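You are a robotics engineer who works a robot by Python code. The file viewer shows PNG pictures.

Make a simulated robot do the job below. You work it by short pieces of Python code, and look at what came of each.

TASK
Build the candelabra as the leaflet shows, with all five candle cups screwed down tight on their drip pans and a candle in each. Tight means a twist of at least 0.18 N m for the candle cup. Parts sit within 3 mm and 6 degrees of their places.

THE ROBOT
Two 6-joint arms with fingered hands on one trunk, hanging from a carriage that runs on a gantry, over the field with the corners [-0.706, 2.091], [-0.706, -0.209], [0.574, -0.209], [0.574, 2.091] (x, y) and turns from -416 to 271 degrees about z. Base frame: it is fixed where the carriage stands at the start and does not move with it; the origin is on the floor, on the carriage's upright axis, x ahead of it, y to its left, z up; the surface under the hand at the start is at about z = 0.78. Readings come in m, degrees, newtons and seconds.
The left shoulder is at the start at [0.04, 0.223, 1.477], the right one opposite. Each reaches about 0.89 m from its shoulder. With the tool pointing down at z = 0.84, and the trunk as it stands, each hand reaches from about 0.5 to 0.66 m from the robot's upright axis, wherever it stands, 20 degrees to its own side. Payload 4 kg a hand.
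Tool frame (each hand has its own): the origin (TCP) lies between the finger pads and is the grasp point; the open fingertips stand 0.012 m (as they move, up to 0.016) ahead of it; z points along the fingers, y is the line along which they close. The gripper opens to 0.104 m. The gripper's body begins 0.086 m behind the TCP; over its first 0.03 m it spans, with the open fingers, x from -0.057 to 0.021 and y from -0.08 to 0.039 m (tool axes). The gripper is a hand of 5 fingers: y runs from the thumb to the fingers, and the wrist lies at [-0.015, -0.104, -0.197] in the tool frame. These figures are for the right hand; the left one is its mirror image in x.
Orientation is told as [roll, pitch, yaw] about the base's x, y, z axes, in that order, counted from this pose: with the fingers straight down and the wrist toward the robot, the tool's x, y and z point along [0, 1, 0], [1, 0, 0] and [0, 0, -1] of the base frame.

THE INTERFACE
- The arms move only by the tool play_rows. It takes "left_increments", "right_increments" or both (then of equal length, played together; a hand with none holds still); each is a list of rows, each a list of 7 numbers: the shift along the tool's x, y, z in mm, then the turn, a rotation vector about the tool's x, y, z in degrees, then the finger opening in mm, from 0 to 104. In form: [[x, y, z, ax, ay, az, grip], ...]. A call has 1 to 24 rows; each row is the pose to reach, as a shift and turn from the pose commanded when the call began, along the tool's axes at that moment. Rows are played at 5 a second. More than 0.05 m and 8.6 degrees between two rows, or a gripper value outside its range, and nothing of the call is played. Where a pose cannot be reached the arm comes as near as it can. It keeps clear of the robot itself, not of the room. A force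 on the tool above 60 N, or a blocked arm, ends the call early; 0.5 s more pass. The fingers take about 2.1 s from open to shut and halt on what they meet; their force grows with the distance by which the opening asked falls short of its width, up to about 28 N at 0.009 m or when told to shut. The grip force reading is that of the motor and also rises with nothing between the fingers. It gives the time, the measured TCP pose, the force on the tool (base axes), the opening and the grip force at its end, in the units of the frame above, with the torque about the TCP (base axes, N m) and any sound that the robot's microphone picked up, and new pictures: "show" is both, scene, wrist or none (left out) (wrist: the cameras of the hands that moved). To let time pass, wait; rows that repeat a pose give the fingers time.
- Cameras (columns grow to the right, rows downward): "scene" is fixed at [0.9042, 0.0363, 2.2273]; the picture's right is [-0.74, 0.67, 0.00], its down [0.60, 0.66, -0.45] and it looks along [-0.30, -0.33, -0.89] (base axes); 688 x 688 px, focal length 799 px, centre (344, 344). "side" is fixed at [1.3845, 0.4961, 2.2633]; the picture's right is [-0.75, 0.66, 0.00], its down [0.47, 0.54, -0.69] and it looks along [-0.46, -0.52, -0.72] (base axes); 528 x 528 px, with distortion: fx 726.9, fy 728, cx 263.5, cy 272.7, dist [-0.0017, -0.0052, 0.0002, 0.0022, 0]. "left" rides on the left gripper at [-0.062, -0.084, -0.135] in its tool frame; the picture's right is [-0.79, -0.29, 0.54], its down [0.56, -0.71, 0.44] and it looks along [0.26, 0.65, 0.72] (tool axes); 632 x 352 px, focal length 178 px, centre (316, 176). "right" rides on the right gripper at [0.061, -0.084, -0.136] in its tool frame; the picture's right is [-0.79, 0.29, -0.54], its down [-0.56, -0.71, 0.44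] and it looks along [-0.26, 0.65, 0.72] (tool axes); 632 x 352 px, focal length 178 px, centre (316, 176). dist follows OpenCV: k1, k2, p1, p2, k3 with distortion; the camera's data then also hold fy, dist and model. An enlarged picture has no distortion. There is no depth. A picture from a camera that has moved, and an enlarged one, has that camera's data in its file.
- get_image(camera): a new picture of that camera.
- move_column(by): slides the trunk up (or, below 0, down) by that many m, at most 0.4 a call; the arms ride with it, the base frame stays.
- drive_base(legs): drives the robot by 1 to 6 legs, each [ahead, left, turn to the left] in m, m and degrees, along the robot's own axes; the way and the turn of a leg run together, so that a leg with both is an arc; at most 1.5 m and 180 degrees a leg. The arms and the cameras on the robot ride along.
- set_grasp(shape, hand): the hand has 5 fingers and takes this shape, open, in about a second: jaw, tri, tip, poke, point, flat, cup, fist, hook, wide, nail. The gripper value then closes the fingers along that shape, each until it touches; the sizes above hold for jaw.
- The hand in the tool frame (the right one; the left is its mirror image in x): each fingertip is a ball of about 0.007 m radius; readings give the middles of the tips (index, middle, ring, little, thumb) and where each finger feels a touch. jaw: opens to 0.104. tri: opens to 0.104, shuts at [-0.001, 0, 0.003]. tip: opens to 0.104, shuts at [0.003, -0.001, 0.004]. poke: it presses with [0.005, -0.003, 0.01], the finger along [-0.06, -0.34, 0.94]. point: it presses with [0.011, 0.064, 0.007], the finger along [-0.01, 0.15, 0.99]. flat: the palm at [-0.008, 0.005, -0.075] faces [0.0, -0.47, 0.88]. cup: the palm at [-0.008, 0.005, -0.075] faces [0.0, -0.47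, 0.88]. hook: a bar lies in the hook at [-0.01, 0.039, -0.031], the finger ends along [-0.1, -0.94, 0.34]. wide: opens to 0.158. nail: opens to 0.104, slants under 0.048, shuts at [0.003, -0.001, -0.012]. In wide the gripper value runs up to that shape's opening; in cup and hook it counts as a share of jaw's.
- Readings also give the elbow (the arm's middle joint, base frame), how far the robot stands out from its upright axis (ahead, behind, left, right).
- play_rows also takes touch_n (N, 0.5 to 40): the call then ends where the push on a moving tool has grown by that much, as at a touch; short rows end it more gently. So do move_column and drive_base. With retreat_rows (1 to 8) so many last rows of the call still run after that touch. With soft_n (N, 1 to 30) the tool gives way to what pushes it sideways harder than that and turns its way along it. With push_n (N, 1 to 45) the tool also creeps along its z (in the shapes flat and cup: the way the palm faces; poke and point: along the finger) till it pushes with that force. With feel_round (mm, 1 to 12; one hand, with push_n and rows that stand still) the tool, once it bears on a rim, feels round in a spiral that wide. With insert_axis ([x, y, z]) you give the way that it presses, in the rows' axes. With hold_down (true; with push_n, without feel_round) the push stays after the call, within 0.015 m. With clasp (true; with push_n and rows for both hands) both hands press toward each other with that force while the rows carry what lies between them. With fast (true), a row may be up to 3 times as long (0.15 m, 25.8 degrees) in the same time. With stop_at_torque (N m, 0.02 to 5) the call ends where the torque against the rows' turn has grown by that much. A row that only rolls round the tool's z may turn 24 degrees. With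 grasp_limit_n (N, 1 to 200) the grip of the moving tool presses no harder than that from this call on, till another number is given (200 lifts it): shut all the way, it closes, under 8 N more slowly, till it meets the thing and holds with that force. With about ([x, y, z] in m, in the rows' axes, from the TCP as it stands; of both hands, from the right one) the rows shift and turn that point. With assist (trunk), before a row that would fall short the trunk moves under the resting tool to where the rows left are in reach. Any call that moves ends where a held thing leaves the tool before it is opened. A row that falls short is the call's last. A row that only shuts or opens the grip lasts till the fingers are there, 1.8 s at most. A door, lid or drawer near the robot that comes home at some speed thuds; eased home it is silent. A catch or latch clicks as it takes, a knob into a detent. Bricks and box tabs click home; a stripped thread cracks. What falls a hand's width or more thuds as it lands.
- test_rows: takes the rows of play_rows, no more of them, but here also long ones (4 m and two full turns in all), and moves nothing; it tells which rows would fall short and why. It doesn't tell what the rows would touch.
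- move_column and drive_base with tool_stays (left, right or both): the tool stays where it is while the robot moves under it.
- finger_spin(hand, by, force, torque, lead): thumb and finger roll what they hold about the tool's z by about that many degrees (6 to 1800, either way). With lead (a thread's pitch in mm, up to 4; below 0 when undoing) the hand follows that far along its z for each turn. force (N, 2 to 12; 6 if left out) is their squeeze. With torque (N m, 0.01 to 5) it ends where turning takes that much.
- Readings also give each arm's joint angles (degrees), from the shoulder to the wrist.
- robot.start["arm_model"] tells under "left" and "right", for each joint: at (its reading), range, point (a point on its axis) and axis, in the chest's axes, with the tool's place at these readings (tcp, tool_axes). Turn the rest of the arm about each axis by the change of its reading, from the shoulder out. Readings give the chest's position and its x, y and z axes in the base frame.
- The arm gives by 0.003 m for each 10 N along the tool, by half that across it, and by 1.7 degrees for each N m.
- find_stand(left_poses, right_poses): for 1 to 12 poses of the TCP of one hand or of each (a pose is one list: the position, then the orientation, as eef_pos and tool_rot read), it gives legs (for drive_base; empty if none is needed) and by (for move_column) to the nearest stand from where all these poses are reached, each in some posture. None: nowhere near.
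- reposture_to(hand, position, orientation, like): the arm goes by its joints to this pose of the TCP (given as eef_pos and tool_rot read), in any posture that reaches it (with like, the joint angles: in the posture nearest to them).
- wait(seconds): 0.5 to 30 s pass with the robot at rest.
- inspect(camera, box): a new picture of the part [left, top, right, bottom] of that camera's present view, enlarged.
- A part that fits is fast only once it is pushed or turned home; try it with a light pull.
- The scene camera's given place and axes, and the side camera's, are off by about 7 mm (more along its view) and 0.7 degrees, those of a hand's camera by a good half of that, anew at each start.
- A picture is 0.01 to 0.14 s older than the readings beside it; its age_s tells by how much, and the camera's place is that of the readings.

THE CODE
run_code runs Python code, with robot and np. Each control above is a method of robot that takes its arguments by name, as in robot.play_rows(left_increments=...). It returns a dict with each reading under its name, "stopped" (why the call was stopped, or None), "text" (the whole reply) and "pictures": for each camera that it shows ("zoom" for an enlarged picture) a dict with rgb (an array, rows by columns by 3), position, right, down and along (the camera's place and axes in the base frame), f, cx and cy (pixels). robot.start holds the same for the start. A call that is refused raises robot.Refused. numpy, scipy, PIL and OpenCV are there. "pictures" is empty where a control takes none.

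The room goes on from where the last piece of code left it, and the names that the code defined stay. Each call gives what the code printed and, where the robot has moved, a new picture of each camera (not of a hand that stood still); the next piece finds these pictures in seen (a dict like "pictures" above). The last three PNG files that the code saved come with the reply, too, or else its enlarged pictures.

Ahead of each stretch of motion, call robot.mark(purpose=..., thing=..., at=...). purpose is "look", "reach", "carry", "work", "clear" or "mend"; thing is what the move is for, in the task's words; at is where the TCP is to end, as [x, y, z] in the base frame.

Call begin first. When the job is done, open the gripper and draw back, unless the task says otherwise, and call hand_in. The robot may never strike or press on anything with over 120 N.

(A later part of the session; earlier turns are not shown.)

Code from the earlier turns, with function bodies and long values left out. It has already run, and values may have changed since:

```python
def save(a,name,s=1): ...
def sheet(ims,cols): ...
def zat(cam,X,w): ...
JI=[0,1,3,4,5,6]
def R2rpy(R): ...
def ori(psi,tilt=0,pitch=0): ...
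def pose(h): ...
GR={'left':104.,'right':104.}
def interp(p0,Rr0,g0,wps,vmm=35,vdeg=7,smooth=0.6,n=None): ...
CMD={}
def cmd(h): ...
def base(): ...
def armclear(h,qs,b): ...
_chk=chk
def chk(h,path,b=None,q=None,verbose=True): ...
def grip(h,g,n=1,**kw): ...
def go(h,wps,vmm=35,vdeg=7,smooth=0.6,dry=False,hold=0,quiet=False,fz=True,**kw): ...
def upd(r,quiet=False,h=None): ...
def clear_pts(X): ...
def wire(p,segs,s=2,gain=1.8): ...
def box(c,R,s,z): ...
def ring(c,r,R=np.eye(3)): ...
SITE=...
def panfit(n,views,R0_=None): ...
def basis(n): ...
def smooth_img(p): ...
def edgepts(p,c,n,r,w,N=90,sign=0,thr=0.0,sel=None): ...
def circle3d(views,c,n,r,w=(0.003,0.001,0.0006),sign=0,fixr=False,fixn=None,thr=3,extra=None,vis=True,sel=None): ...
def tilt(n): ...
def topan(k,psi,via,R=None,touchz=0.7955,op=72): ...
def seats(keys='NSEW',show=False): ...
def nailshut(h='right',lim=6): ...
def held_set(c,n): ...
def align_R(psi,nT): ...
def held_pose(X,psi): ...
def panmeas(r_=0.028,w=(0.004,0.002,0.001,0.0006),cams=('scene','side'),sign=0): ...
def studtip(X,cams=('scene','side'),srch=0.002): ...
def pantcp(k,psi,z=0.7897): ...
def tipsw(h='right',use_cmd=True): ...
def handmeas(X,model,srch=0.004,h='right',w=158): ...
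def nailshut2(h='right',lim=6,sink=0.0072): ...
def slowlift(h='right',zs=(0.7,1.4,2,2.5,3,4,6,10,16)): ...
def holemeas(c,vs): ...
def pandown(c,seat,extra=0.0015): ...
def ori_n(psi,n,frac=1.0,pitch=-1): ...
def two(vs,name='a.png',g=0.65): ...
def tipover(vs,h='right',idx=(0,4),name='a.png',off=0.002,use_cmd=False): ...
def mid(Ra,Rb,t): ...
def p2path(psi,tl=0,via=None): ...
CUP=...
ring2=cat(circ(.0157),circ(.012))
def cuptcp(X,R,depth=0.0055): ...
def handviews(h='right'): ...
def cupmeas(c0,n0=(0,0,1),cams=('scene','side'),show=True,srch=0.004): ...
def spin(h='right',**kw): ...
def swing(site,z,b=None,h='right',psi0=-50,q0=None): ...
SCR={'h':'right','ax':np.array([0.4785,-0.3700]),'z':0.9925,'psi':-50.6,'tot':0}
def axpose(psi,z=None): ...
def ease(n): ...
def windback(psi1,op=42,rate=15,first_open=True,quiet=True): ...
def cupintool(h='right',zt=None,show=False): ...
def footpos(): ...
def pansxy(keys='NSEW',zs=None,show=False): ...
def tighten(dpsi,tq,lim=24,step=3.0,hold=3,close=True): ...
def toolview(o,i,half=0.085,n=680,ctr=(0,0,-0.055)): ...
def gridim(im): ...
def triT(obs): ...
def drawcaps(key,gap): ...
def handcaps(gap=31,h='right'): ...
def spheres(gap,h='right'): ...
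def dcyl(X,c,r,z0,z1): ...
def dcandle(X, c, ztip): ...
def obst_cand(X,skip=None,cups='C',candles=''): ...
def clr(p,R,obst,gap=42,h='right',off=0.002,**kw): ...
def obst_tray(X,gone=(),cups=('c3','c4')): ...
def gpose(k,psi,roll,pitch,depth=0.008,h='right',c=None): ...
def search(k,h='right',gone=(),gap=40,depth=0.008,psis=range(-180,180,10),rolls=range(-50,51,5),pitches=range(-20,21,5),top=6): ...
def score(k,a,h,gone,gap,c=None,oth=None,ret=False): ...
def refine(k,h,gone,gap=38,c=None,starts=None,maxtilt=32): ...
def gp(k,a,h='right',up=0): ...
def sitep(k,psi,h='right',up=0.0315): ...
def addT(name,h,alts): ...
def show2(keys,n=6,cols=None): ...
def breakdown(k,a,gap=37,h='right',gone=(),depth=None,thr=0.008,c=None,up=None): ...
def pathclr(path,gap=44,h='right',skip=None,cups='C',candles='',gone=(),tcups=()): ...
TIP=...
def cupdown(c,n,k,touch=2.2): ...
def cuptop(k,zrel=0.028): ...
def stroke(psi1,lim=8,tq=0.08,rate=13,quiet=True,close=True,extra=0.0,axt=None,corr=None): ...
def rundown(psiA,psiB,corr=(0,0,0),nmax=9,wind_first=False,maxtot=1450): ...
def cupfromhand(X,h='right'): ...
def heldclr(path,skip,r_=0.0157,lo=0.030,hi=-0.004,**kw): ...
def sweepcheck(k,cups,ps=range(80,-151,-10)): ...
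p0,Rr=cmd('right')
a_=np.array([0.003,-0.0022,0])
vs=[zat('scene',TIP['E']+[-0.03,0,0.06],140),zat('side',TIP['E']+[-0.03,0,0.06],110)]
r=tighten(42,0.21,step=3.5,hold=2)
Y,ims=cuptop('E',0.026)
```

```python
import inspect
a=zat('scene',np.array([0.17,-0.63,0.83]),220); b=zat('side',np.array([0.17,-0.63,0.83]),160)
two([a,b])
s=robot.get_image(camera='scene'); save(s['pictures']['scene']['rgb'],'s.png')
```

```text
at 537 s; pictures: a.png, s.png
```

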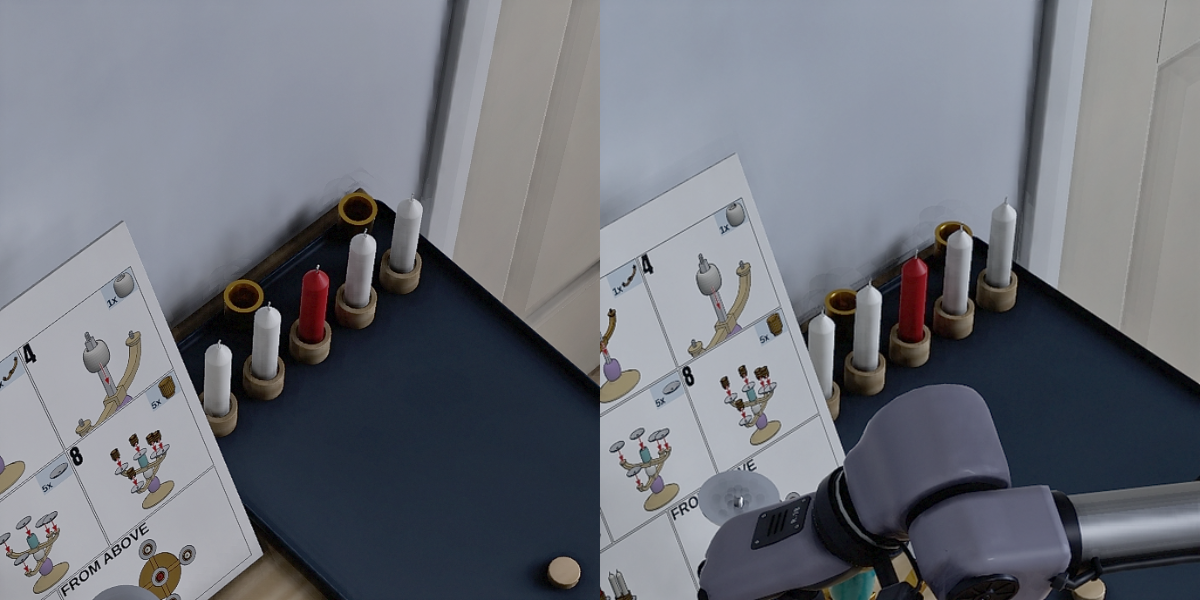

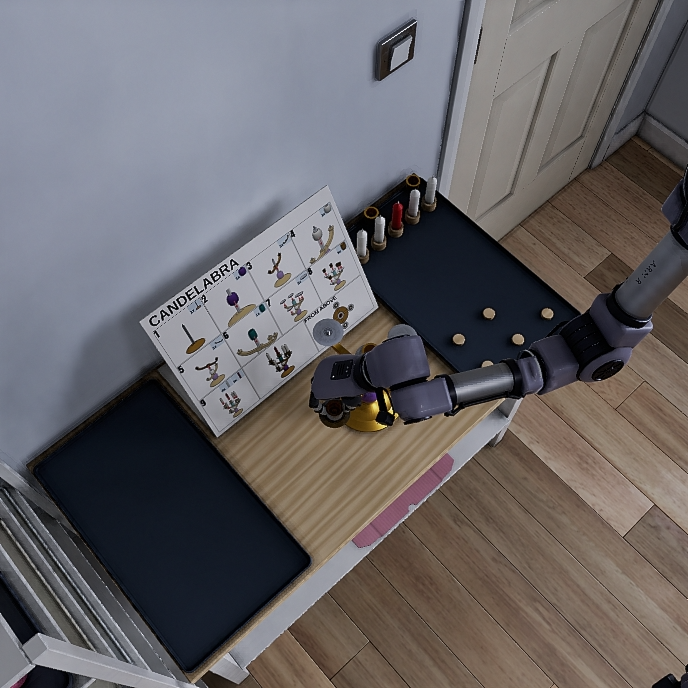

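```python
a4=(-158,10,13)
for up in (0,0.01,0.02,0.03,0.045,0.06,0.08,0.1,0.12):
    p,R=gp('c4',a4,up=up); b=clr(p,R,obst_tray,39,'right',gone=(),cups=('c3',)); print(up,p.round(4),round(b[0]*1000,1),b[1:])
breakdown('c4',a4,39,thr=0.014)
p0,Rr=cmd('right'); print(p0,R2rpy(Rr),GR)
pg,Rg=gp('c4',a4)
wps=[(p0+[0,0,0.03],Rr,44,15),(p0+[0,-0.005,0.135],ori(-58),44),(np.array([0.40,-0.42,1.06]),ori(-95),42),(np.array([0.20,-0.53,0.98]),mid(ori(-95),Rg,0.7),40),(pg+[0.0,0.01,0.11],Rg,39),(pg+[0,0,0.075],Rg,39,15)]
GRs=GR['right']; GR['right']=44
path=go('right',wps,dry=True); pathclr(path[3:],44,skip='E',cups='CNE',tcups=('c3','c4'))
GR['right']=GRs
ms,qs,el=chk('right',path,verbose=False); print(armclear('right',qs,base()))
```

```text
0 [ 0.0629 -0.6671  0.81  ] 9.0 ('wall', 'cam')
0.01 [ 0.0629 -0.6671  0.82  ] 9.0 ('wall', 'cam')
0.02 [ 0.0629 -0.6671  0.83  ] 9.0 ('wall', 'cam')
0.03 [ 0.0629 -0.6671  0.84  ] 9.0 ('wall', 'cam')
0.045 [ 0.0629 -0.6671  0.855 ] 9.0 ('wall', 'cam')
0.06 [ 0.0629 -0.6671  0.87  ] 9.0 ('wall', 'cam')
0.08 [ 0.0629 -0.6671  0.89  ] 9.0 ('wall', 'cam')
0.1 [ 0.0629 -0.6671  0.91  ] 9.0 ('wall', 'cam')
0.12 [ 0.0629 -0.6671  0.93  ] 9.0 ('wall', 'cam')
(-158, 10, 13) [(9.0, 'wall', 'cam', 0.971), (9.3, 'wall', 'iProx', 0.831), (10.0, 'wall', 'iMid', 0.831), (10.3, 'w4', 'thenar', 0.879), (10.4, 'tray', 'iDist', 0.8), (10.7, 'w4', 'palmH', 0.906), (12.5, 'wall', 'iDist', 0.813), (13.9, 'wall', 'palmI', 0.88)]
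[ 0.573  -0.3572  0.9196] [  1.    0.4 -52.3] {'left': np.float64(44.0), 'right': 0}
 chk 28 rows; margins [15, 15, 15, 14, 13, 13, 14, 16, 16, 12, 8, 5, 3, 2, 2, 4, 10, 20, -99, -99, -99, -99, -99, -99, 23, 32, 36, 38] q end [-26.  62.  75.  41. -64. 134.] max step 19.0 elbow [-0.0575 -0.3569  1.2407] wrist [ 0.0965 -0.5972  1.0949]
 arm clearance {'wall': 0.043, 'shelf': 0.47, 'leaf': 0.148, 'cand': 0.03, 'table': 0.218}
 hand {'wall': -0.003, 'shelf': 0.432, 'leaf': 0.097, 'cand': 0.0, 'table': 0.084}
 model clearance: candelabra 46.5 ('cupC', 'lMid') tray 8.7 ('wall', 'iProx')
{'wall': 0.043, 'shelf': 0.47, 'leaf': 0.148, 'cand': 0.03, 'table': 0.218}
at 537 s; pictures: none, as the robot has not moved
```

```python
print(JI); print(robot.start['arm_model']['right'].keys() if isinstance(robot.start['arm_model']['right'],dict) else type(robot.start['arm_model']['right']))
for (p,R,g),q,m in zip(path,qs,ms): print(p.round(3),R2rpy(R).round(0),q.round(0),m)
```

```text
[0, 1, 3, 4, 5, 6]
dict_keys(['at', 'range', 'point', 'axis', 'slides', 'tcp', 'tool_axes'])
[ 0.573 -0.357  0.924] [  1.   0. -52.] [ 16.  -7.  84. -24. -68.  30.] 15
[ 0.573 -0.357  0.935] [  1.   0. -52.] [ 16.  -8.  86. -24. -70.  29.] 15
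[ 0.573 -0.358  0.954] [  1.   0. -53.] [ 17.  -8.  88. -24. -73.  29.] 15
[ 0.573 -0.359  0.984] [  1.   0. -54.] [ 19.  -9.  92. -25. -77.  28.] 14
[ 0.573 -0.36   1.017] [  0.   0. -56.] [ 21.  -9.  94. -27. -83.  28.] 13
[ 0.567 -0.364  1.044] [  0.   0. -59.] [ 23. -10.  97. -29. -87.  28.] 13
[ 0.544 -0.372  1.055] [  0.   0. -64.] [ 22.  -9. 100. -31. -91.  31.] 14
[ 0.513 -0.382  1.056] [  0.   0. -71.] [ 20.  -7. 104. -32. -94.  35.] 16
[ 0.482 -0.393  1.057] [  0.   0. -78.] [ 18.  -4. 107. -33. -98.  40.] 16
[ 0.45  -0.403  1.058] [  0.   0. -84.] [  16.   -1.  110.  -33. -102.   46.] 12
[ 0.419 -0.414  1.059] [  0.   0. -91.] [  13.    3.  112.  -31. -106.   51.] 8
[ 0.389 -0.427  1.054] [  1.   0. -97.] [  10.    8.  115.  -28. -110.   59.] 5
[ 0.361 -0.442  1.044] [   2.    1. -103.] [   7.   15.  116.  -22. -112.   69.] 3
[ 0.333 -0.457  1.033] [   4.    2. -109.] [   2.   22.  118.  -14. -112.   80.] 2
[ 0.305 -0.472  1.022] [   5.    3. -115.] [  -3.   30.  119.   -5. -112.   93.] 2
[ 0.277 -0.488  1.011] [   6.    4. -121.] [  -9.   39.  119.    5. -110.  107.] 4
[ 0.249 -0.503  1.   ] [   7.    5. -127.] [ -17.   49.  120.   16. -105.  122.] 10
[ 0.221 -0.519  0.988] [   8.    7. -133.] [-28.  64. 119.  28. -95. 140.] 20
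[ 0.195 -0.536  0.977] [   9.    8. -138.] [-43.  82. 117.  40. -79. 158.] -99
[ 0.17  -0.557  0.967] [   9.    9. -141.] [-53.  94. 114.  46. -66. 168.] -99
[ 0.147 -0.579  0.957] [   9.   10. -145.] [-59.  98. 109.  50. -57. 171.] -99
[ 0.123 -0.601  0.946] [  10.   11. -148.] [-64. 101. 103.  53. -50. 172.] -99
[ 0.1   -0.623  0.936] [  10.   11. -151.] [-52.  87.  98.  53. -57. 158.] -99
[ 0.078 -0.644  0.926] [  10.   12. -154.] [-45.  79.  90.  51. -58. 151.] -99
[ 0.065 -0.657  0.914] [  10.   13. -155.] [-42.  76.  85.  51. -57. 147.] 23
[ 0.063 -0.663  0.9  ] [  10.   13. -156.] [-33.  68.  80.  45. -62. 139.] 32
[ 0.063 -0.666  0.889] [  10.   13. -156.] [-27.  64.  76.  42. -64. 135.] 36
[ 0.063 -0.667  0.885] [  10.   13. -156.] [-26.  62.  75.  41. -64. 134.] 38
at 537 s; pictures: none, as the robot has not moved
```

```python
def evalpath(h,wps,g0=None,p0R=None,q0=None,skip=None,cups='CNE',candles='',gone=(),tcups=('c3','c4'),gap=42,s0=0,vmm=35,vdeg=7,verbose=True,held=None):
    pp,RR=p0R if p0R is not None else cmd(h)
    path=interp(pp,RR,GR[h] if g0 is None else g0,wps,vmm,vdeg,0.6)
    ms,qs,el=_chk(h,path,base(),q0,False)
    b1=min(clr(p,R,obst_cand,gap,h,skip=skip,cups=cups,candles=candles) for p,R,*_ in path[s0:]); b2=min(clr(p,R,obst_tray,gap,h,gone=gone,cups=tcups) for p,R,*_ in path[s0:])
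    ac=armclear(h,qs,base()); st=np.abs(np.diff(qs,axis=0)); 
    out=dict(n=len(path),m=min(ms),step=round(st.max(),1),travel=round(st.sum()),cand=(round(b1[0]*1000,1),)+b1[1:],tray=(round(b2[0]*1000,1),)+b2[1:],arm={k:v for k,v in ac.items() if k in('wall','leaf','cand')})
    if verbose: print(out)
    return out,path,qs
for w3,ps3,w4,t4 in [((0.40,-0.44,1.05),-90,(0.24,-0.57,0.945),0.7),((0.40,-0.44,1.05),-85,(0.25,-0.58,0.94),0.5),((0.40,-0.44,1.045),-100,(0.24,-0.58,0.93),0.8),((0.40,-0.46,1.045),-90,(0.2,-0.62,0.93),0.8),((0.40,-0.46,1.045),-100,(0.25,-0.60,0.94),1.0)]:
    wps=[(p0+[0,0,0.03],Rr,44,15),(p0+[0,-0.005,0.125],ori(-58),44),(np.array(w3),ori(ps3),42),(np.array(w4),mid(ori(ps3),Rg,t4),40),(pg+[0.01,0.008,0.105],Rg,39),(pg+[0,0,0.075],Rg,39,15)]
    o,path,qs=evalpath('right',wps,44,skip='E',s0=3,gap=40); print('   ',qs.max(0).round(),qs.min(0).round())
```

```text
{'n': 27, 'm': 9, 'step': np.float64(10.5), 'travel': 537, 'cand': (np.float64(36.8), 'cupC', 'tDist'), 'tray': (np.float64(9.0), 'wall', 'cam'), 'arm': {'wall': 0.043, 'leaf': 0.122, 'cand': 0.03}}
    [ 22.  72. 113.  47. -63. 145.] [ -36.   -9.   75.  -30. -106.   28.]
{'n': 27, 'm': 11, 'step': np.float64(9.3), 'travel': 526, 'cand': (np.float64(36.8), 'cupC', 'tDist'), 'tray': (np.float64(9.0), 'wall', 'cam'), 'arm': {'wall': 0.043, 'leaf': 0.117, 'cand': 0.03}}
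    [ 22.  72. 114.  47. -63. 143.] [ -36.   -9.   75.  -29. -103.   28.]
{'n': 27, 'm': 6, 'step': np.float64(10.4), 'travel': 531, 'cand': (np.float64(34.8), 'cupC', 'tDist'), 'tray': (np.float64(9.0), 'wall', 'cam'), 'arm': {'wall': 0.043, 'leaf': 0.106, 'cand': 0.031}}
    [ 22.  71. 109.  47. -63. 144.] [ -35.  -10.   75.  -32. -109.   28.]
{'n': 27, 'm': 11, 'step': np.float64(10.1), 'travel': 514, 'cand': (np.float64(34.9), 'cupC', 'tDist'), 'tray': (np.float64(9.0), 'wall', 'cam'), 'arm': {'wall': 0.043, 'leaf': 0.106, 'cand': 0.03}}
    [ 22.  71. 111.  47. -63. 142.] [ -35.   -9.   75.  -29. -104.   28.]
{'n': 29, 'm': 6, 'step': np.float64(9.1), 'travel': 523, 'cand': (np.float64(34.9), 'cupC', 'tDist'), 'tray': (np.float64(9.0), 'wall', 'cam'), 'arm': {'wall': 0.043, 'leaf': 0.088, 'cand': 0.03}}
    [ 22.  71. 107.  47. -63. 144.] [ -35.   -9.   75.  -31. -109.   28.]
at 537 s; pictures: none, as the robot has not moved
```

```python
robot.mark(purpose='clear',thing='candle cup',at=(p0+[0,0,0.03]).tolist())
r=grip('right',44,grasp_limit_n=200)
CMD.pop('right',None)
p0,Rr=cmd('right')
robot.mark(purpose='reach',thing='candle cup',at=pg.tolist())
wps=[(p0+[0,0,0.03],Rr,44,15),(p0+[0,-0.005,0.125],ori(-58),44),(np.array((0.40,-0.45,1.045)),ori(-88),44),(np.array((0.22,-0.595,0.935)),mid(ori(-88),Rg,0.7),44),(pg+[0.012,0.012,0.108],Rg,44),(pg+[0,0.005,0.085],Rg,44,15)]
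o,path,qs=evalpath('right',wps,44,skip='E',s0=3,gap=44)
assert o['m']>5
r=go('right',wps)
print(r['right_fingertips'])
```

```text
t 539.1 stop: None base [  0.167   0.12  -24.979   1.398]
  right [0.573, -0.3572, 0.9197] [0.9, 0.4, -52.7] F [0.23, 0.27, 0.14] M [0.01, -0.01, 0.01] gap 0.0443 0.1 q [16.0, -7.4, 0.0, 83.1, -24.7, -66.7, 31.2]
  tips [[0.0075, 0.0282, 0.0041], [-0.0101, -0.004, -0.0478], [-0.0261, -0.007, -0.0563], [-0.042, -0.0098, -0.062], [-0.0007, -0.0302, 0.0037]]
{'n': 26, 'm': 11, 'step': np.float64(10.3), 'travel': 522, 'cand': (np.float64(34.8), 'cupC', 'tDist'), 'tray': (np.float64(13.7), 'wall', 'iProx'), 'arm': {'wall': 0.048, 'leaf': 0.114, 'cand': 0.031}}
t 545.2 stop: None base [  0.167   0.12  -24.979   1.398]
  right [0.0629, -0.6625, 0.8944] [10.1, 12.9, -155.6] F [0.1, 0.3, -0.4] M [0.03, 0.0, -0.04] gap 0.0443 0.0 q [-29.8, 65.5, 0.0, 78.4, 43.7, -63.4, 136.9]
  cmd [ 0.0629 -0.6623  0.8947]
[[0.0075, 0.0282, 0.0041], [-0.01, -0.0034, -0.0477], [-0.0259, -0.0072, -0.0549], [-0.042, -0.0098, -0.062], [-0.0007, -0.0302, 0.0037]]
at 545 s; pictures: scene, right, side
```

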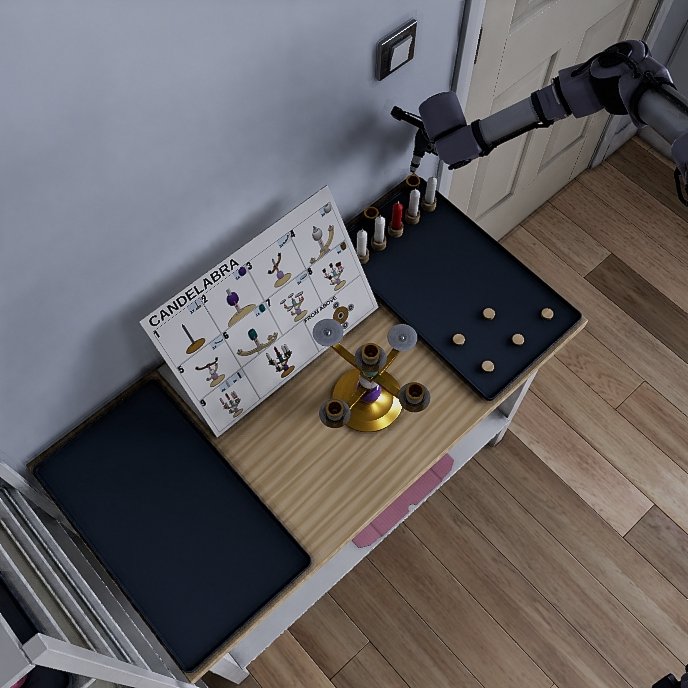

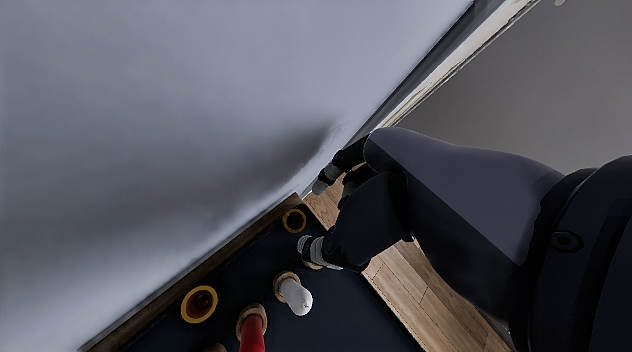

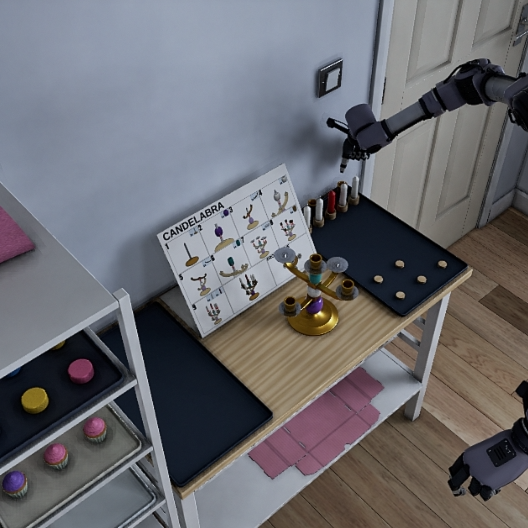

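```python
Y,vis,v=handmeas(np.array(CUP['c4']),ring2,0.005,w=105)
Y3,vis3,v3=handmeas(np.array(CUP['c3']),ring2,0.005,w=105)
ims=[vis,vis3]
for k in 'SW':
    X,im,vs=studtip(np.array(TIP[k])); ims+=im; print(k,((X-TIP[k])*1000).round(1))
save(sheet(ims,6),'b.png')
p,Rm=pose('right')
Xc=p+Rm@np.array([0.03,-0.04,-0.07])
two([zat('scene',Xc,130),zat('side',Xc,100)])
```

```text
hand cam [ 0.0632 -0.6682  0.814 ] diff [-2.5  1.7  0. ] score 3.5
 hand cam [ 0.1892 -0.6675  0.814 ] diff [-1.9  1.8  0. ] score 4.6
   scene [ 0.4918 -0.4669  0.9452] 2.71
   side [ 0.4919 -0.4672  0.9452] 2.06
 tip [ 0.492  -0.4669  0.9455] [0.14 0.14] scene@z [ 0.4918 -0.4669  0.9452] angle -82.33 r 0.098
S [-0.8 -0.3  0. ]
   scene [ 0.3813 -0.3841  0.8973] 2.27
   side [ 0.3833 -0.3834  0.8973] 1.58
 tip [ 0.38   -0.3857  0.8933] [0.45 0.45] scene@z [ 0.3813 -0.3841  0.8973] angle -171.65 r 0.0985
W [-0.3  1.2  0. ]
at 545 s; pictures: b.png, a.png
```

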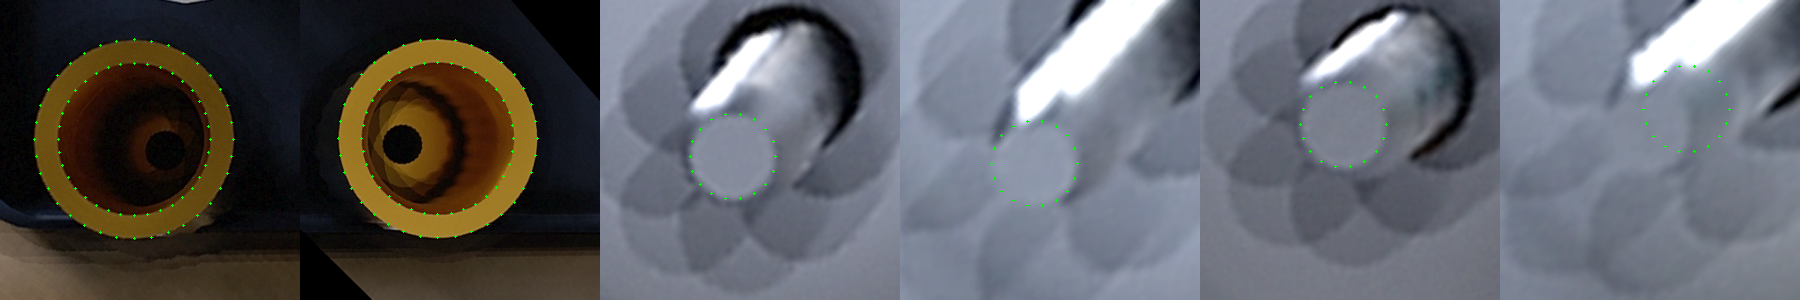

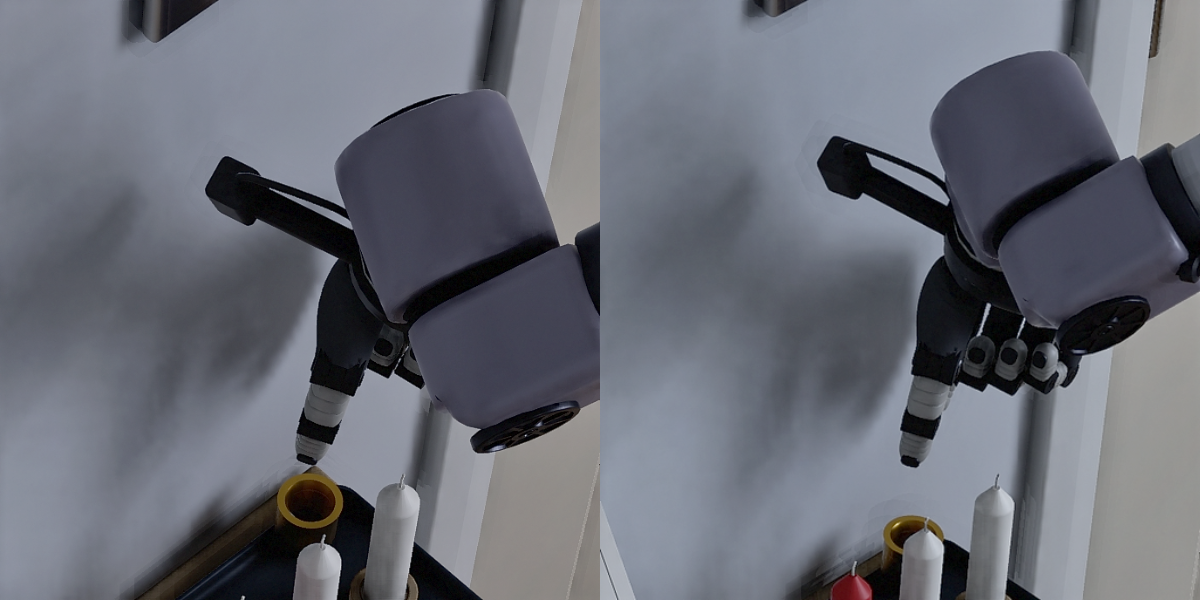

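```python
TIP['S']=np.array([0.4918,-0.4669,0.9452]); TIP['W']=np.array([0.3813,-0.3841,0.8973])
SITE['S']=np.array([0.4922,-0.4665,0.9365]); SITE['W']=np.array([0.3813,-0.3842,0.8875])
dC=np.array([-0.002,0.0016,0])
r=go('right',[(pg+dC+[0,0,0.05],Rg,44,12),(pg+dC+[0,0,0.022],Rg,44,8)],touch_n=3)
robot.wait(seconds=0.5) if False else None
Y,vis,v=handmeas(np.array(CUP['c4'])+dC,ring2,0.005,w=105)
p,Rm=pose('right'); print('cup in tool',(Rm.T@(Y-p)*1000).round(1))
Xc=p+Rm@np.array([0.0,0,-0.02])
two([zat('scene',Xc,100),zat('side',Xc,80),zat('right',Y,211)]); save(vis,'b.png')
```

```text
t 548.3 stop: None base [  0.167   0.12  -24.979   1.398]
  right [0.0608, -0.6656, 0.8329] [10.2, 12.9, -155.5] F [0.5, -0.2, 0.2] M [-0.03, -0.01, -0.01] gap 0.0443 0.1 q [-13.1, 50.8, 0.0, 61.7, 30.7, -62.4, 124.3]
  cmd [ 0.0609 -0.6655  0.8323]
 hand cam [ 0.0633 -0.6707  0.814 ] diff [-0.5 -2.4  0. ] score 3.5
cup in tool [ 2.3  4.1 19.2]
Traceback (most recent call last):
  File "code184", line 9, in <module>
    two([zat('scene',Xc,100),zat('side',Xc,80),zat('right',Y,211)]); save(vis,'b.png')
    ~~~^^^^^^^^^^^^^^^^^^^^^^^^^^^^^^^^^^^^^^^^^^^^^^^^^^^^^^^^^^^^
  File "code104", line 7, in two
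    def two(vs,name='a.png',g=0.65): save(np.hstack([cv2.resize((255*(v['rgb']/255.)**g).astype(np.uint8),(600,int(600*v['rgb'].shape[0]/v['rgb'].shape[1]))) for v in vs]),name)
                                          ~~~~~~~~~^^^^^^^^^^^^^^^^^^^^^^^^^^^^^^^^^^^^^^^^^^^^^^^^^^^^^^^^^^^^^^^^^^^^^^^^^^^^^^^^^^^^^^^^^^^^^^^^^^^^^^^^^^^^^^^^^^^^^^^^
ValueError: all the input array dimensions except for the concatenation axis must match exactly, but along dimension 0, the array at index 0 has size 600 and the array at index 2 has size 334
at 548 s; pictures: scene, right, side, 1394_zoom.png, 1396_zoom.png, 1398_zoom.png
```

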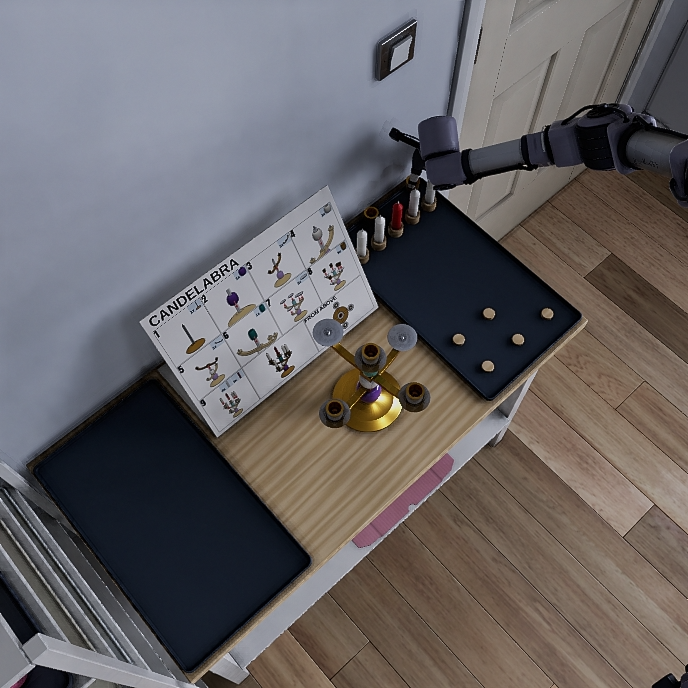

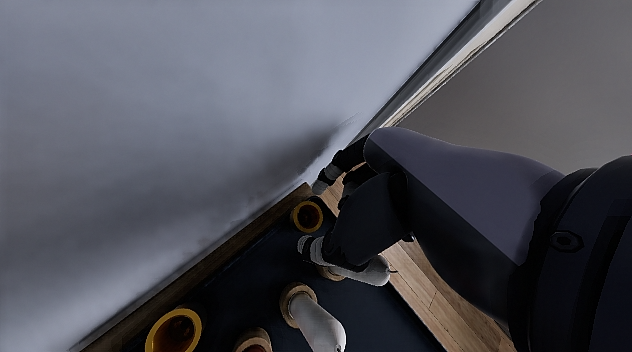

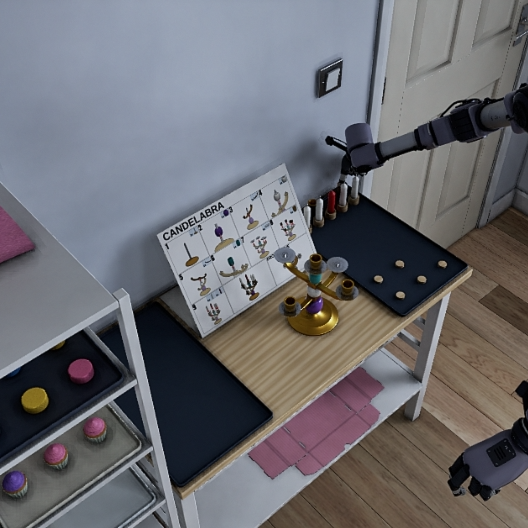

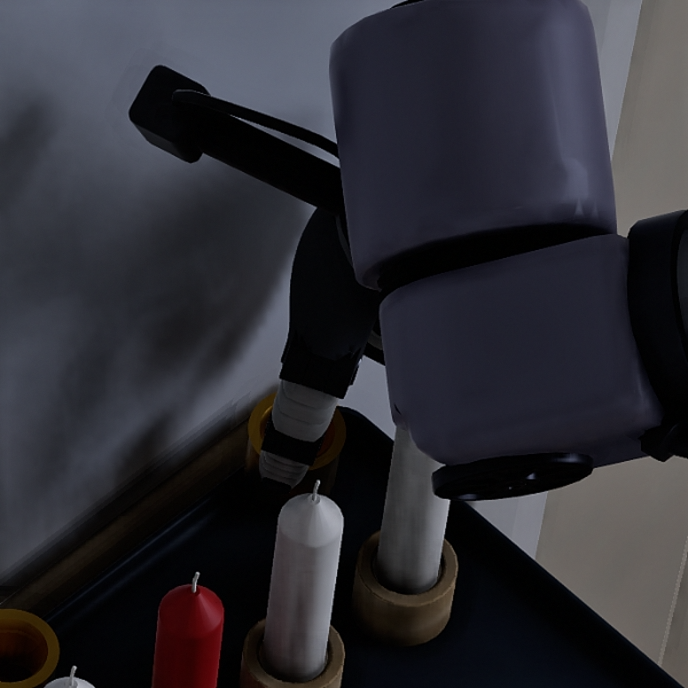

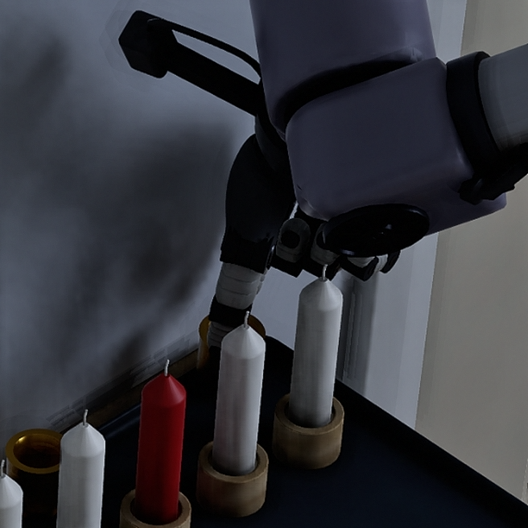

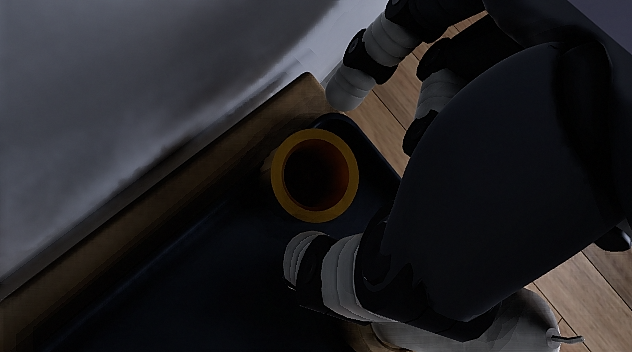

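```python
Y,vis,v=handmeas(np.array(CUP['c4'])+dC,ring2,0.005,w=105)
p,Rm=pose('right'); print('cup in tool',(Rm.T@(Y-p)*1000).round(1))
Y3,vis3,v3=handmeas(np.array(CUP['c3']),ring2,0.005,w=105)
save(np.hstack([vis,vis3]),'b.png')
```

```text
hand cam [ 0.0633 -0.6707  0.814 ] diff [-0.5 -2.4  0. ] score 3.5
cup in tool [ 2.3  4.1 19.2]
 hand cam [ 0.1889 -0.67    0.814 ] diff [-2.2 -0.6  0. ] score 3.2
at 548 s; pictures: b.png
```

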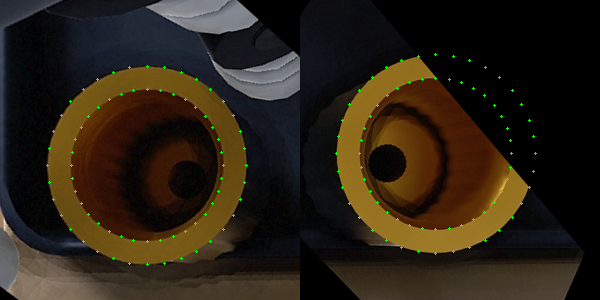

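```python
pg2=pg+np.r_[(Y-np.array(CUP['c4']))[:2],0]+[0,0.0004,0]
r=go('right',[(pg2+[0,0,0.012],Rg,44,6),(pg2,Rg,44,5)],touch_n=2.5,smooth=0.4)
print(r['right_fingertips'],r.get('right_finger touch'))
if not r['stopped']:
    Yb,vis,v=handmeas(Y,ring2,0.005,w=105); p,Rm=pose('right'); print('cup in tool',(Rm.T@(Yb-p)*1000).round(1))
    save(zat('right',Y,158)['rgb'],'c.png')
```

```text
t 550.0 stop: None base [  0.167   0.12  -24.979   1.398]
  right [0.0619, -0.6683, 0.8094] [10.0, 12.8, -155.8] F [0.1, 0.0, -0.4] M [0.02, -0.04, 0.02] gap 0.0443 0.0 q [-6.6, 46.9, 0.0, 52.9, 27.0, -59.4, 120.0]
  cmd [ 0.0608 -0.6677  0.8099]
[[0.0075, 0.0282, 0.0041], [-0.01, -0.0034, -0.0477], [-0.0259, -0.0072, -0.0549], [-0.042, -0.0098, -0.062], [-0.0007, -0.0302, 0.0037]] None
 hand cam [ 0.0641 -0.6704  0.814 ] diff [0.9 0.3 0. ] score 2.8
cup in tool [ 3.6 -2.2 -3.7]
at 550 s; pictures: scene, right, side, c.png
```

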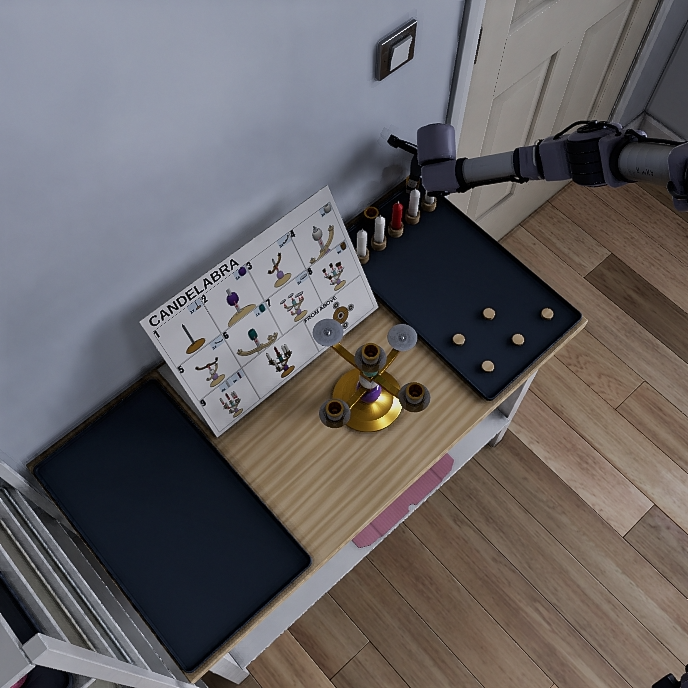

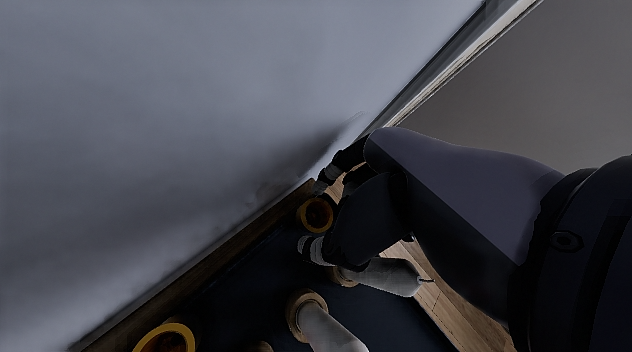

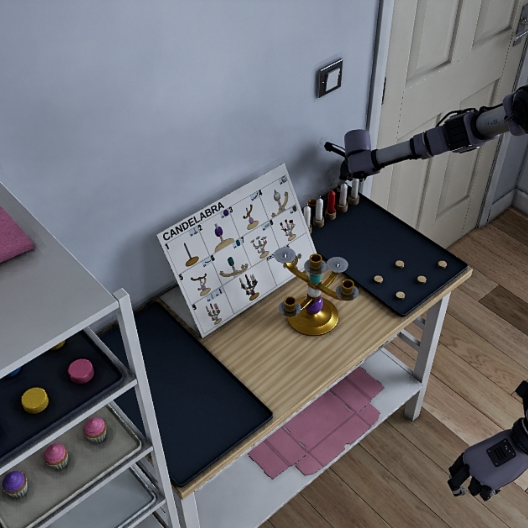

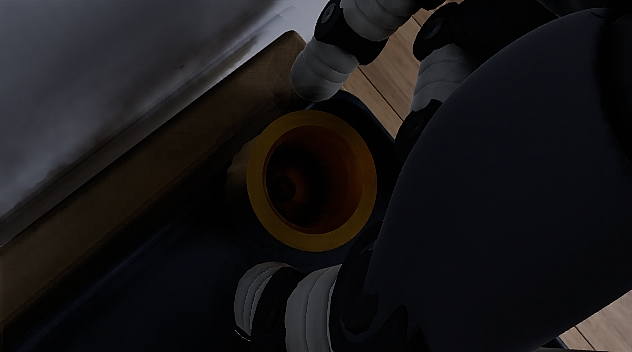

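```python
r=grip('right',0,grasp_limit_n=10)
print([ (k,r[k]) for k in r if 'touch' in k])
Yb,vis,v=handmeas(np.array([0.0641,-0.6704,0.814]),ring2,0.005,w=105); p,Rm=pose('right'); print('cup in tool',(Rm.T@(Yb-p)*1000).round(1))
c_,n_,r_,ims=circle3d([v],Yb,[0,0,1],0.0157,w=(0.002,0.001,0.0006,0.0004),fixr=True,thr=1.0); print(c_,tilt(n_))
save(np.hstack([vis]+ims),'b.png'); save(255*(zat('right',Yb,158)['rgb']/255.)**0.6,'c.png')
```

```text
t 551.5 stop: None base [  0.167   0.12  -24.979   1.398]
  right [0.0617, -0.6666, 0.8079] [10.1, 12.8, -156.0] F [0.01, 0.23, 0.09] M [-0.02, 0.0, 0.04] gap 0.0266 8.1 q [-6.7, 46.9, 0.0, 53.1, 27.0, -59.6, 120.3]
  extra {'right_touch': [[0.0053, 0.0138, 0.0035], None, None, None, [-0.0006, -0.016, 0.0021]]}
  tips [[0.0065, 0.0178, 0.0041], [-0.0095, -0.0041, -0.0521], [-0.0249, -0.0069, -0.0596], [-0.0421, -0.0103, -0.0649], [-0.0009, -0.0206, 0.0026]]
[('right_touch', [[0.0053, 0.0138, 0.0035], None, None, None, [-0.0006, -0.016, 0.0021]])]
 hand cam [ 0.0609 -0.6685  0.814 ] diff [-3.2  1.9  0. ] score 1.8
cup in tool [ 2.5  0.1 -5.9]
[ 0.0614 -0.6687  0.8148] (5.2, 157)
at 552 s; pictures: scene, right, side, b.png, c.png
```

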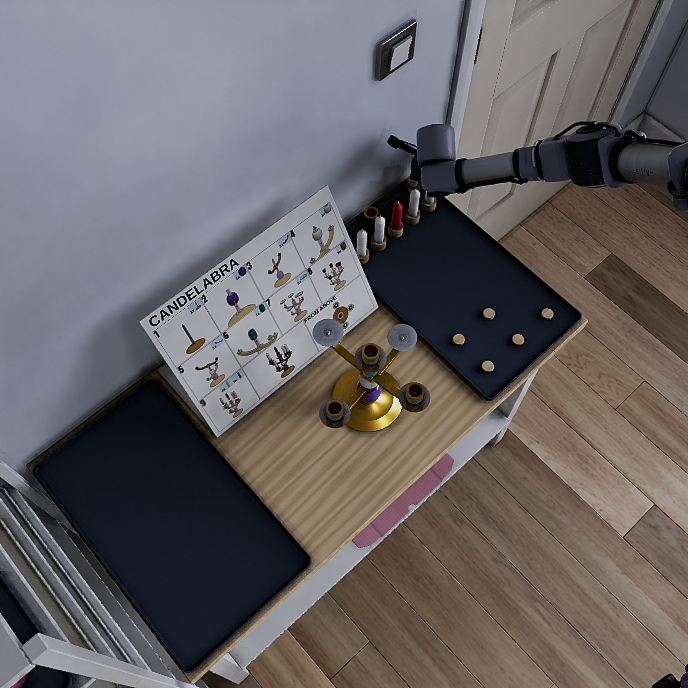

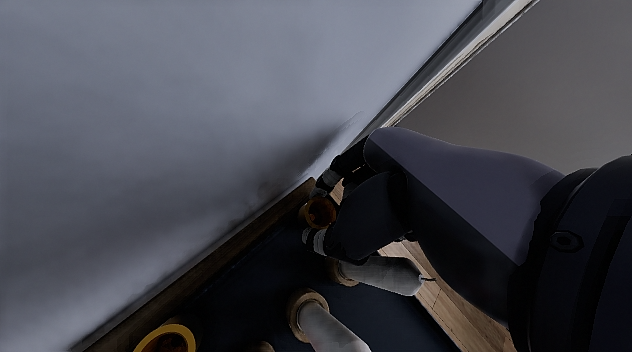

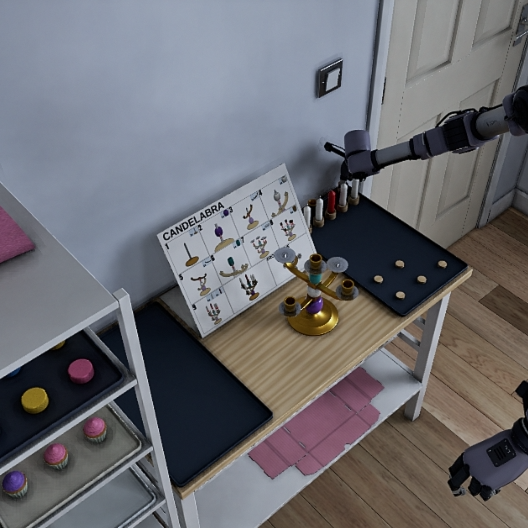

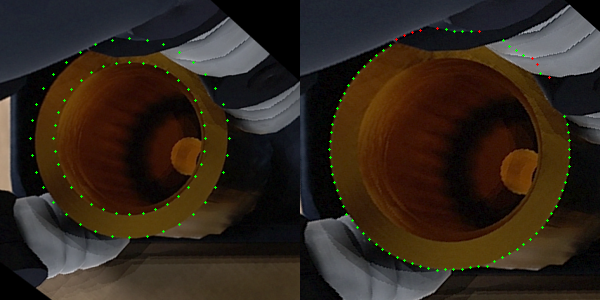

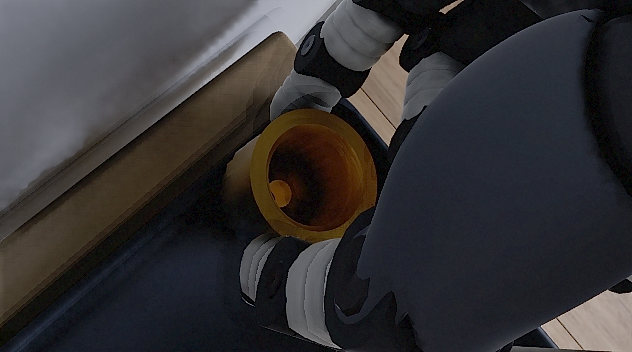

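```python
robot.mark(purpose='carry',thing='candle cup',at=(TIP['W']+[0,0,0.036]).tolist())
p0,Rr=cmd('right'); print(p0,pose('right')[0])
r=go('right',[(p0+[0,0.0005,0.012],Rr,0,5),(p0+[0.001,0.002,0.06],Rr,0,14),(p0+[0.004,0.004,0.10],Rr,0,20)])
print(r['right_fingertips'],r.get('right_touch'))
p,Rm=pose('right'); X=p+Rm@np.array([0.0025,0,-0.005])
vs=[zat('scene',X,60),zat('side',X,50)]; two(vs); v=zat('right',X,105); save(255*(v['rgb']/255.)**0.6,'c.png')
```

```text
[ 0.0608 -0.6677  0.8099] [ 0.0617 -0.6666  0.8079]
t 553.9 stop: None base [  0.167   0.12  -24.979   1.398]
  right [0.0644, -0.6621, 0.9105] [10.1, 12.8, -156.0] F [-0.4, 0.3, -0.6] M [-0.02, 0.0, 0.0] gap 0.0248 9.9 q [-36.1, 71.3, 0.0, 82.1, 48.1, -61.1, 142.3]
  extra {'right_touch': [[0.0051, 0.0146, 0.0037], None, None, None, [-0.001, -0.0152, 0.0019]]}
  cmd [ 0.0647 -0.6634  0.91  ]
[[0.0079, 0.0164, 0.0037], [-0.0104, -0.0026, -0.0597], [-0.0268, -0.0029, -0.0655], [-0.0429, -0.0074, -0.071], [-0.0002, -0.0211, 0.0029]] [[0.0051, 0.0146, 0.0037], None, None, None, [-0.001, -0.0152, 0.0019]]
at 554 s; pictures: scene, right, side, a.png, c.png
```

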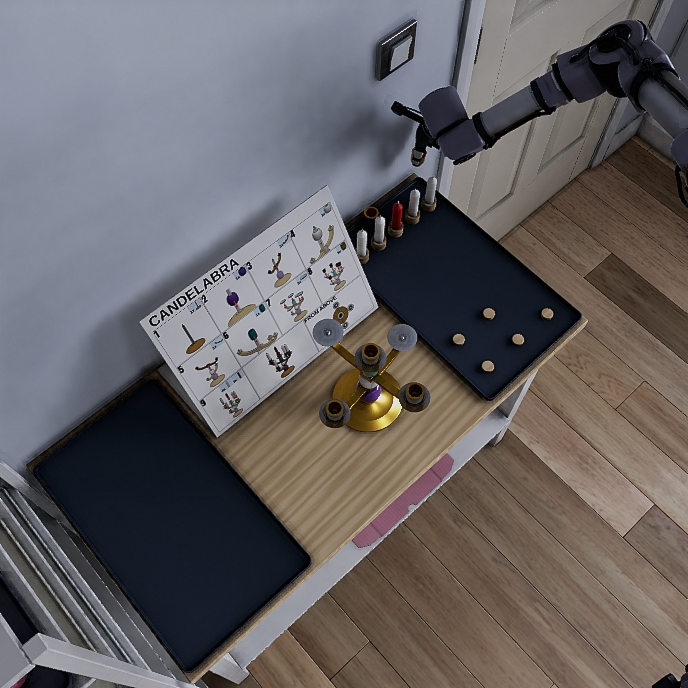

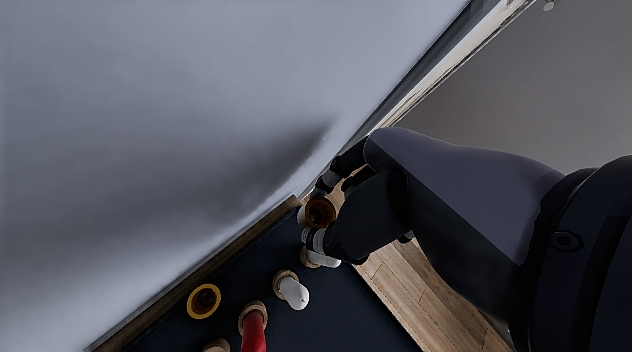

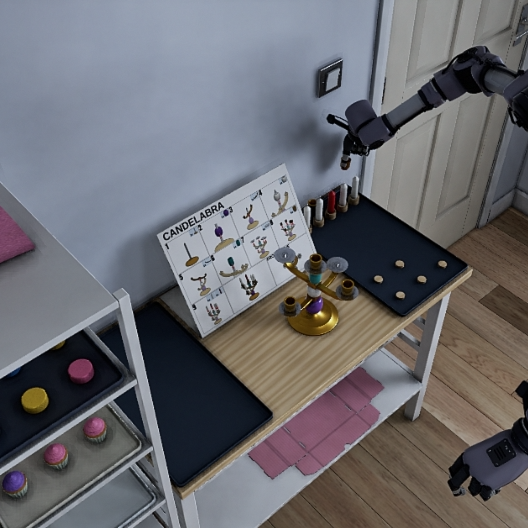

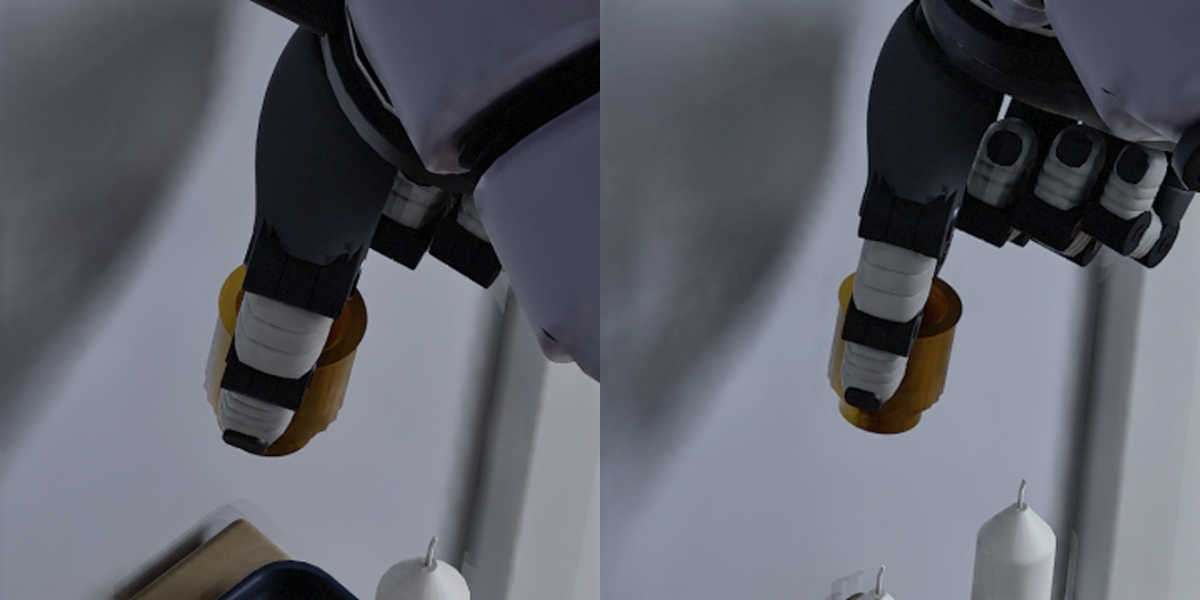

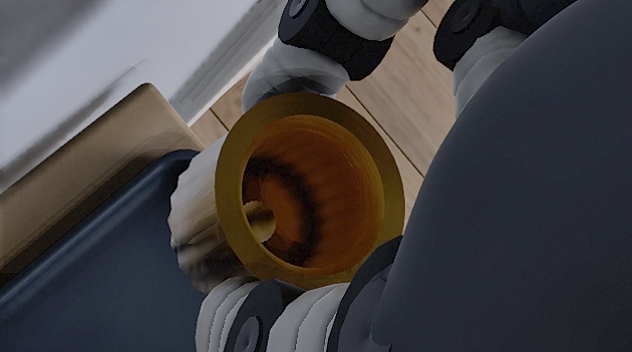

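```python
p,Rm=pose('right'); X=p+Rm@np.array([0.0025,0,-0.005]); v=zat('right',X,105)
for n0 in (-Rm[:,2],Rm@np.array([0.15,0,-1])):
  n0=n0/np.linalg.norm(n0)
  c_,n_,r_,ims=circle3d([v],X,n0,0.0157,w=(0.003,0.0015,0.0007,0.0004),fixr=True,thr=1.0); print('outer',(Rm.T@(c_-p)*1000).round(1),(Rm.T@n_).round(3))
  c2,n2,r_,im2=circle3d([v],c_,n_,0.012,w=(0.0015,0.0007,0.0004),fixr=True,thr=1.0); print('inner',(Rm.T@(c2-p)*1000).round(1),(Rm.T@n2).round(3))
print('upright in tool at grasp',(Rg.T@[0,0,1]).round(3))
save(np.hstack(ims+im2),'b.png')
```

```text
outer [ 0.4  1.2 -3.5] [ 0.067  0.073 -0.995]
inner [-0.3  0.1 -3.6] [-0.014  0.029 -0.999]
outer [ 0.8 -0.9 -2.7] [ 0.121 -0.151 -0.981]
inner [ 1.4 -1.8 -4.5] [ 0.078 -0.111 -0.991]
upright in tool at grasp [ 0.174 -0.222 -0.96 ]
at 554 s; pictures: b.png
```

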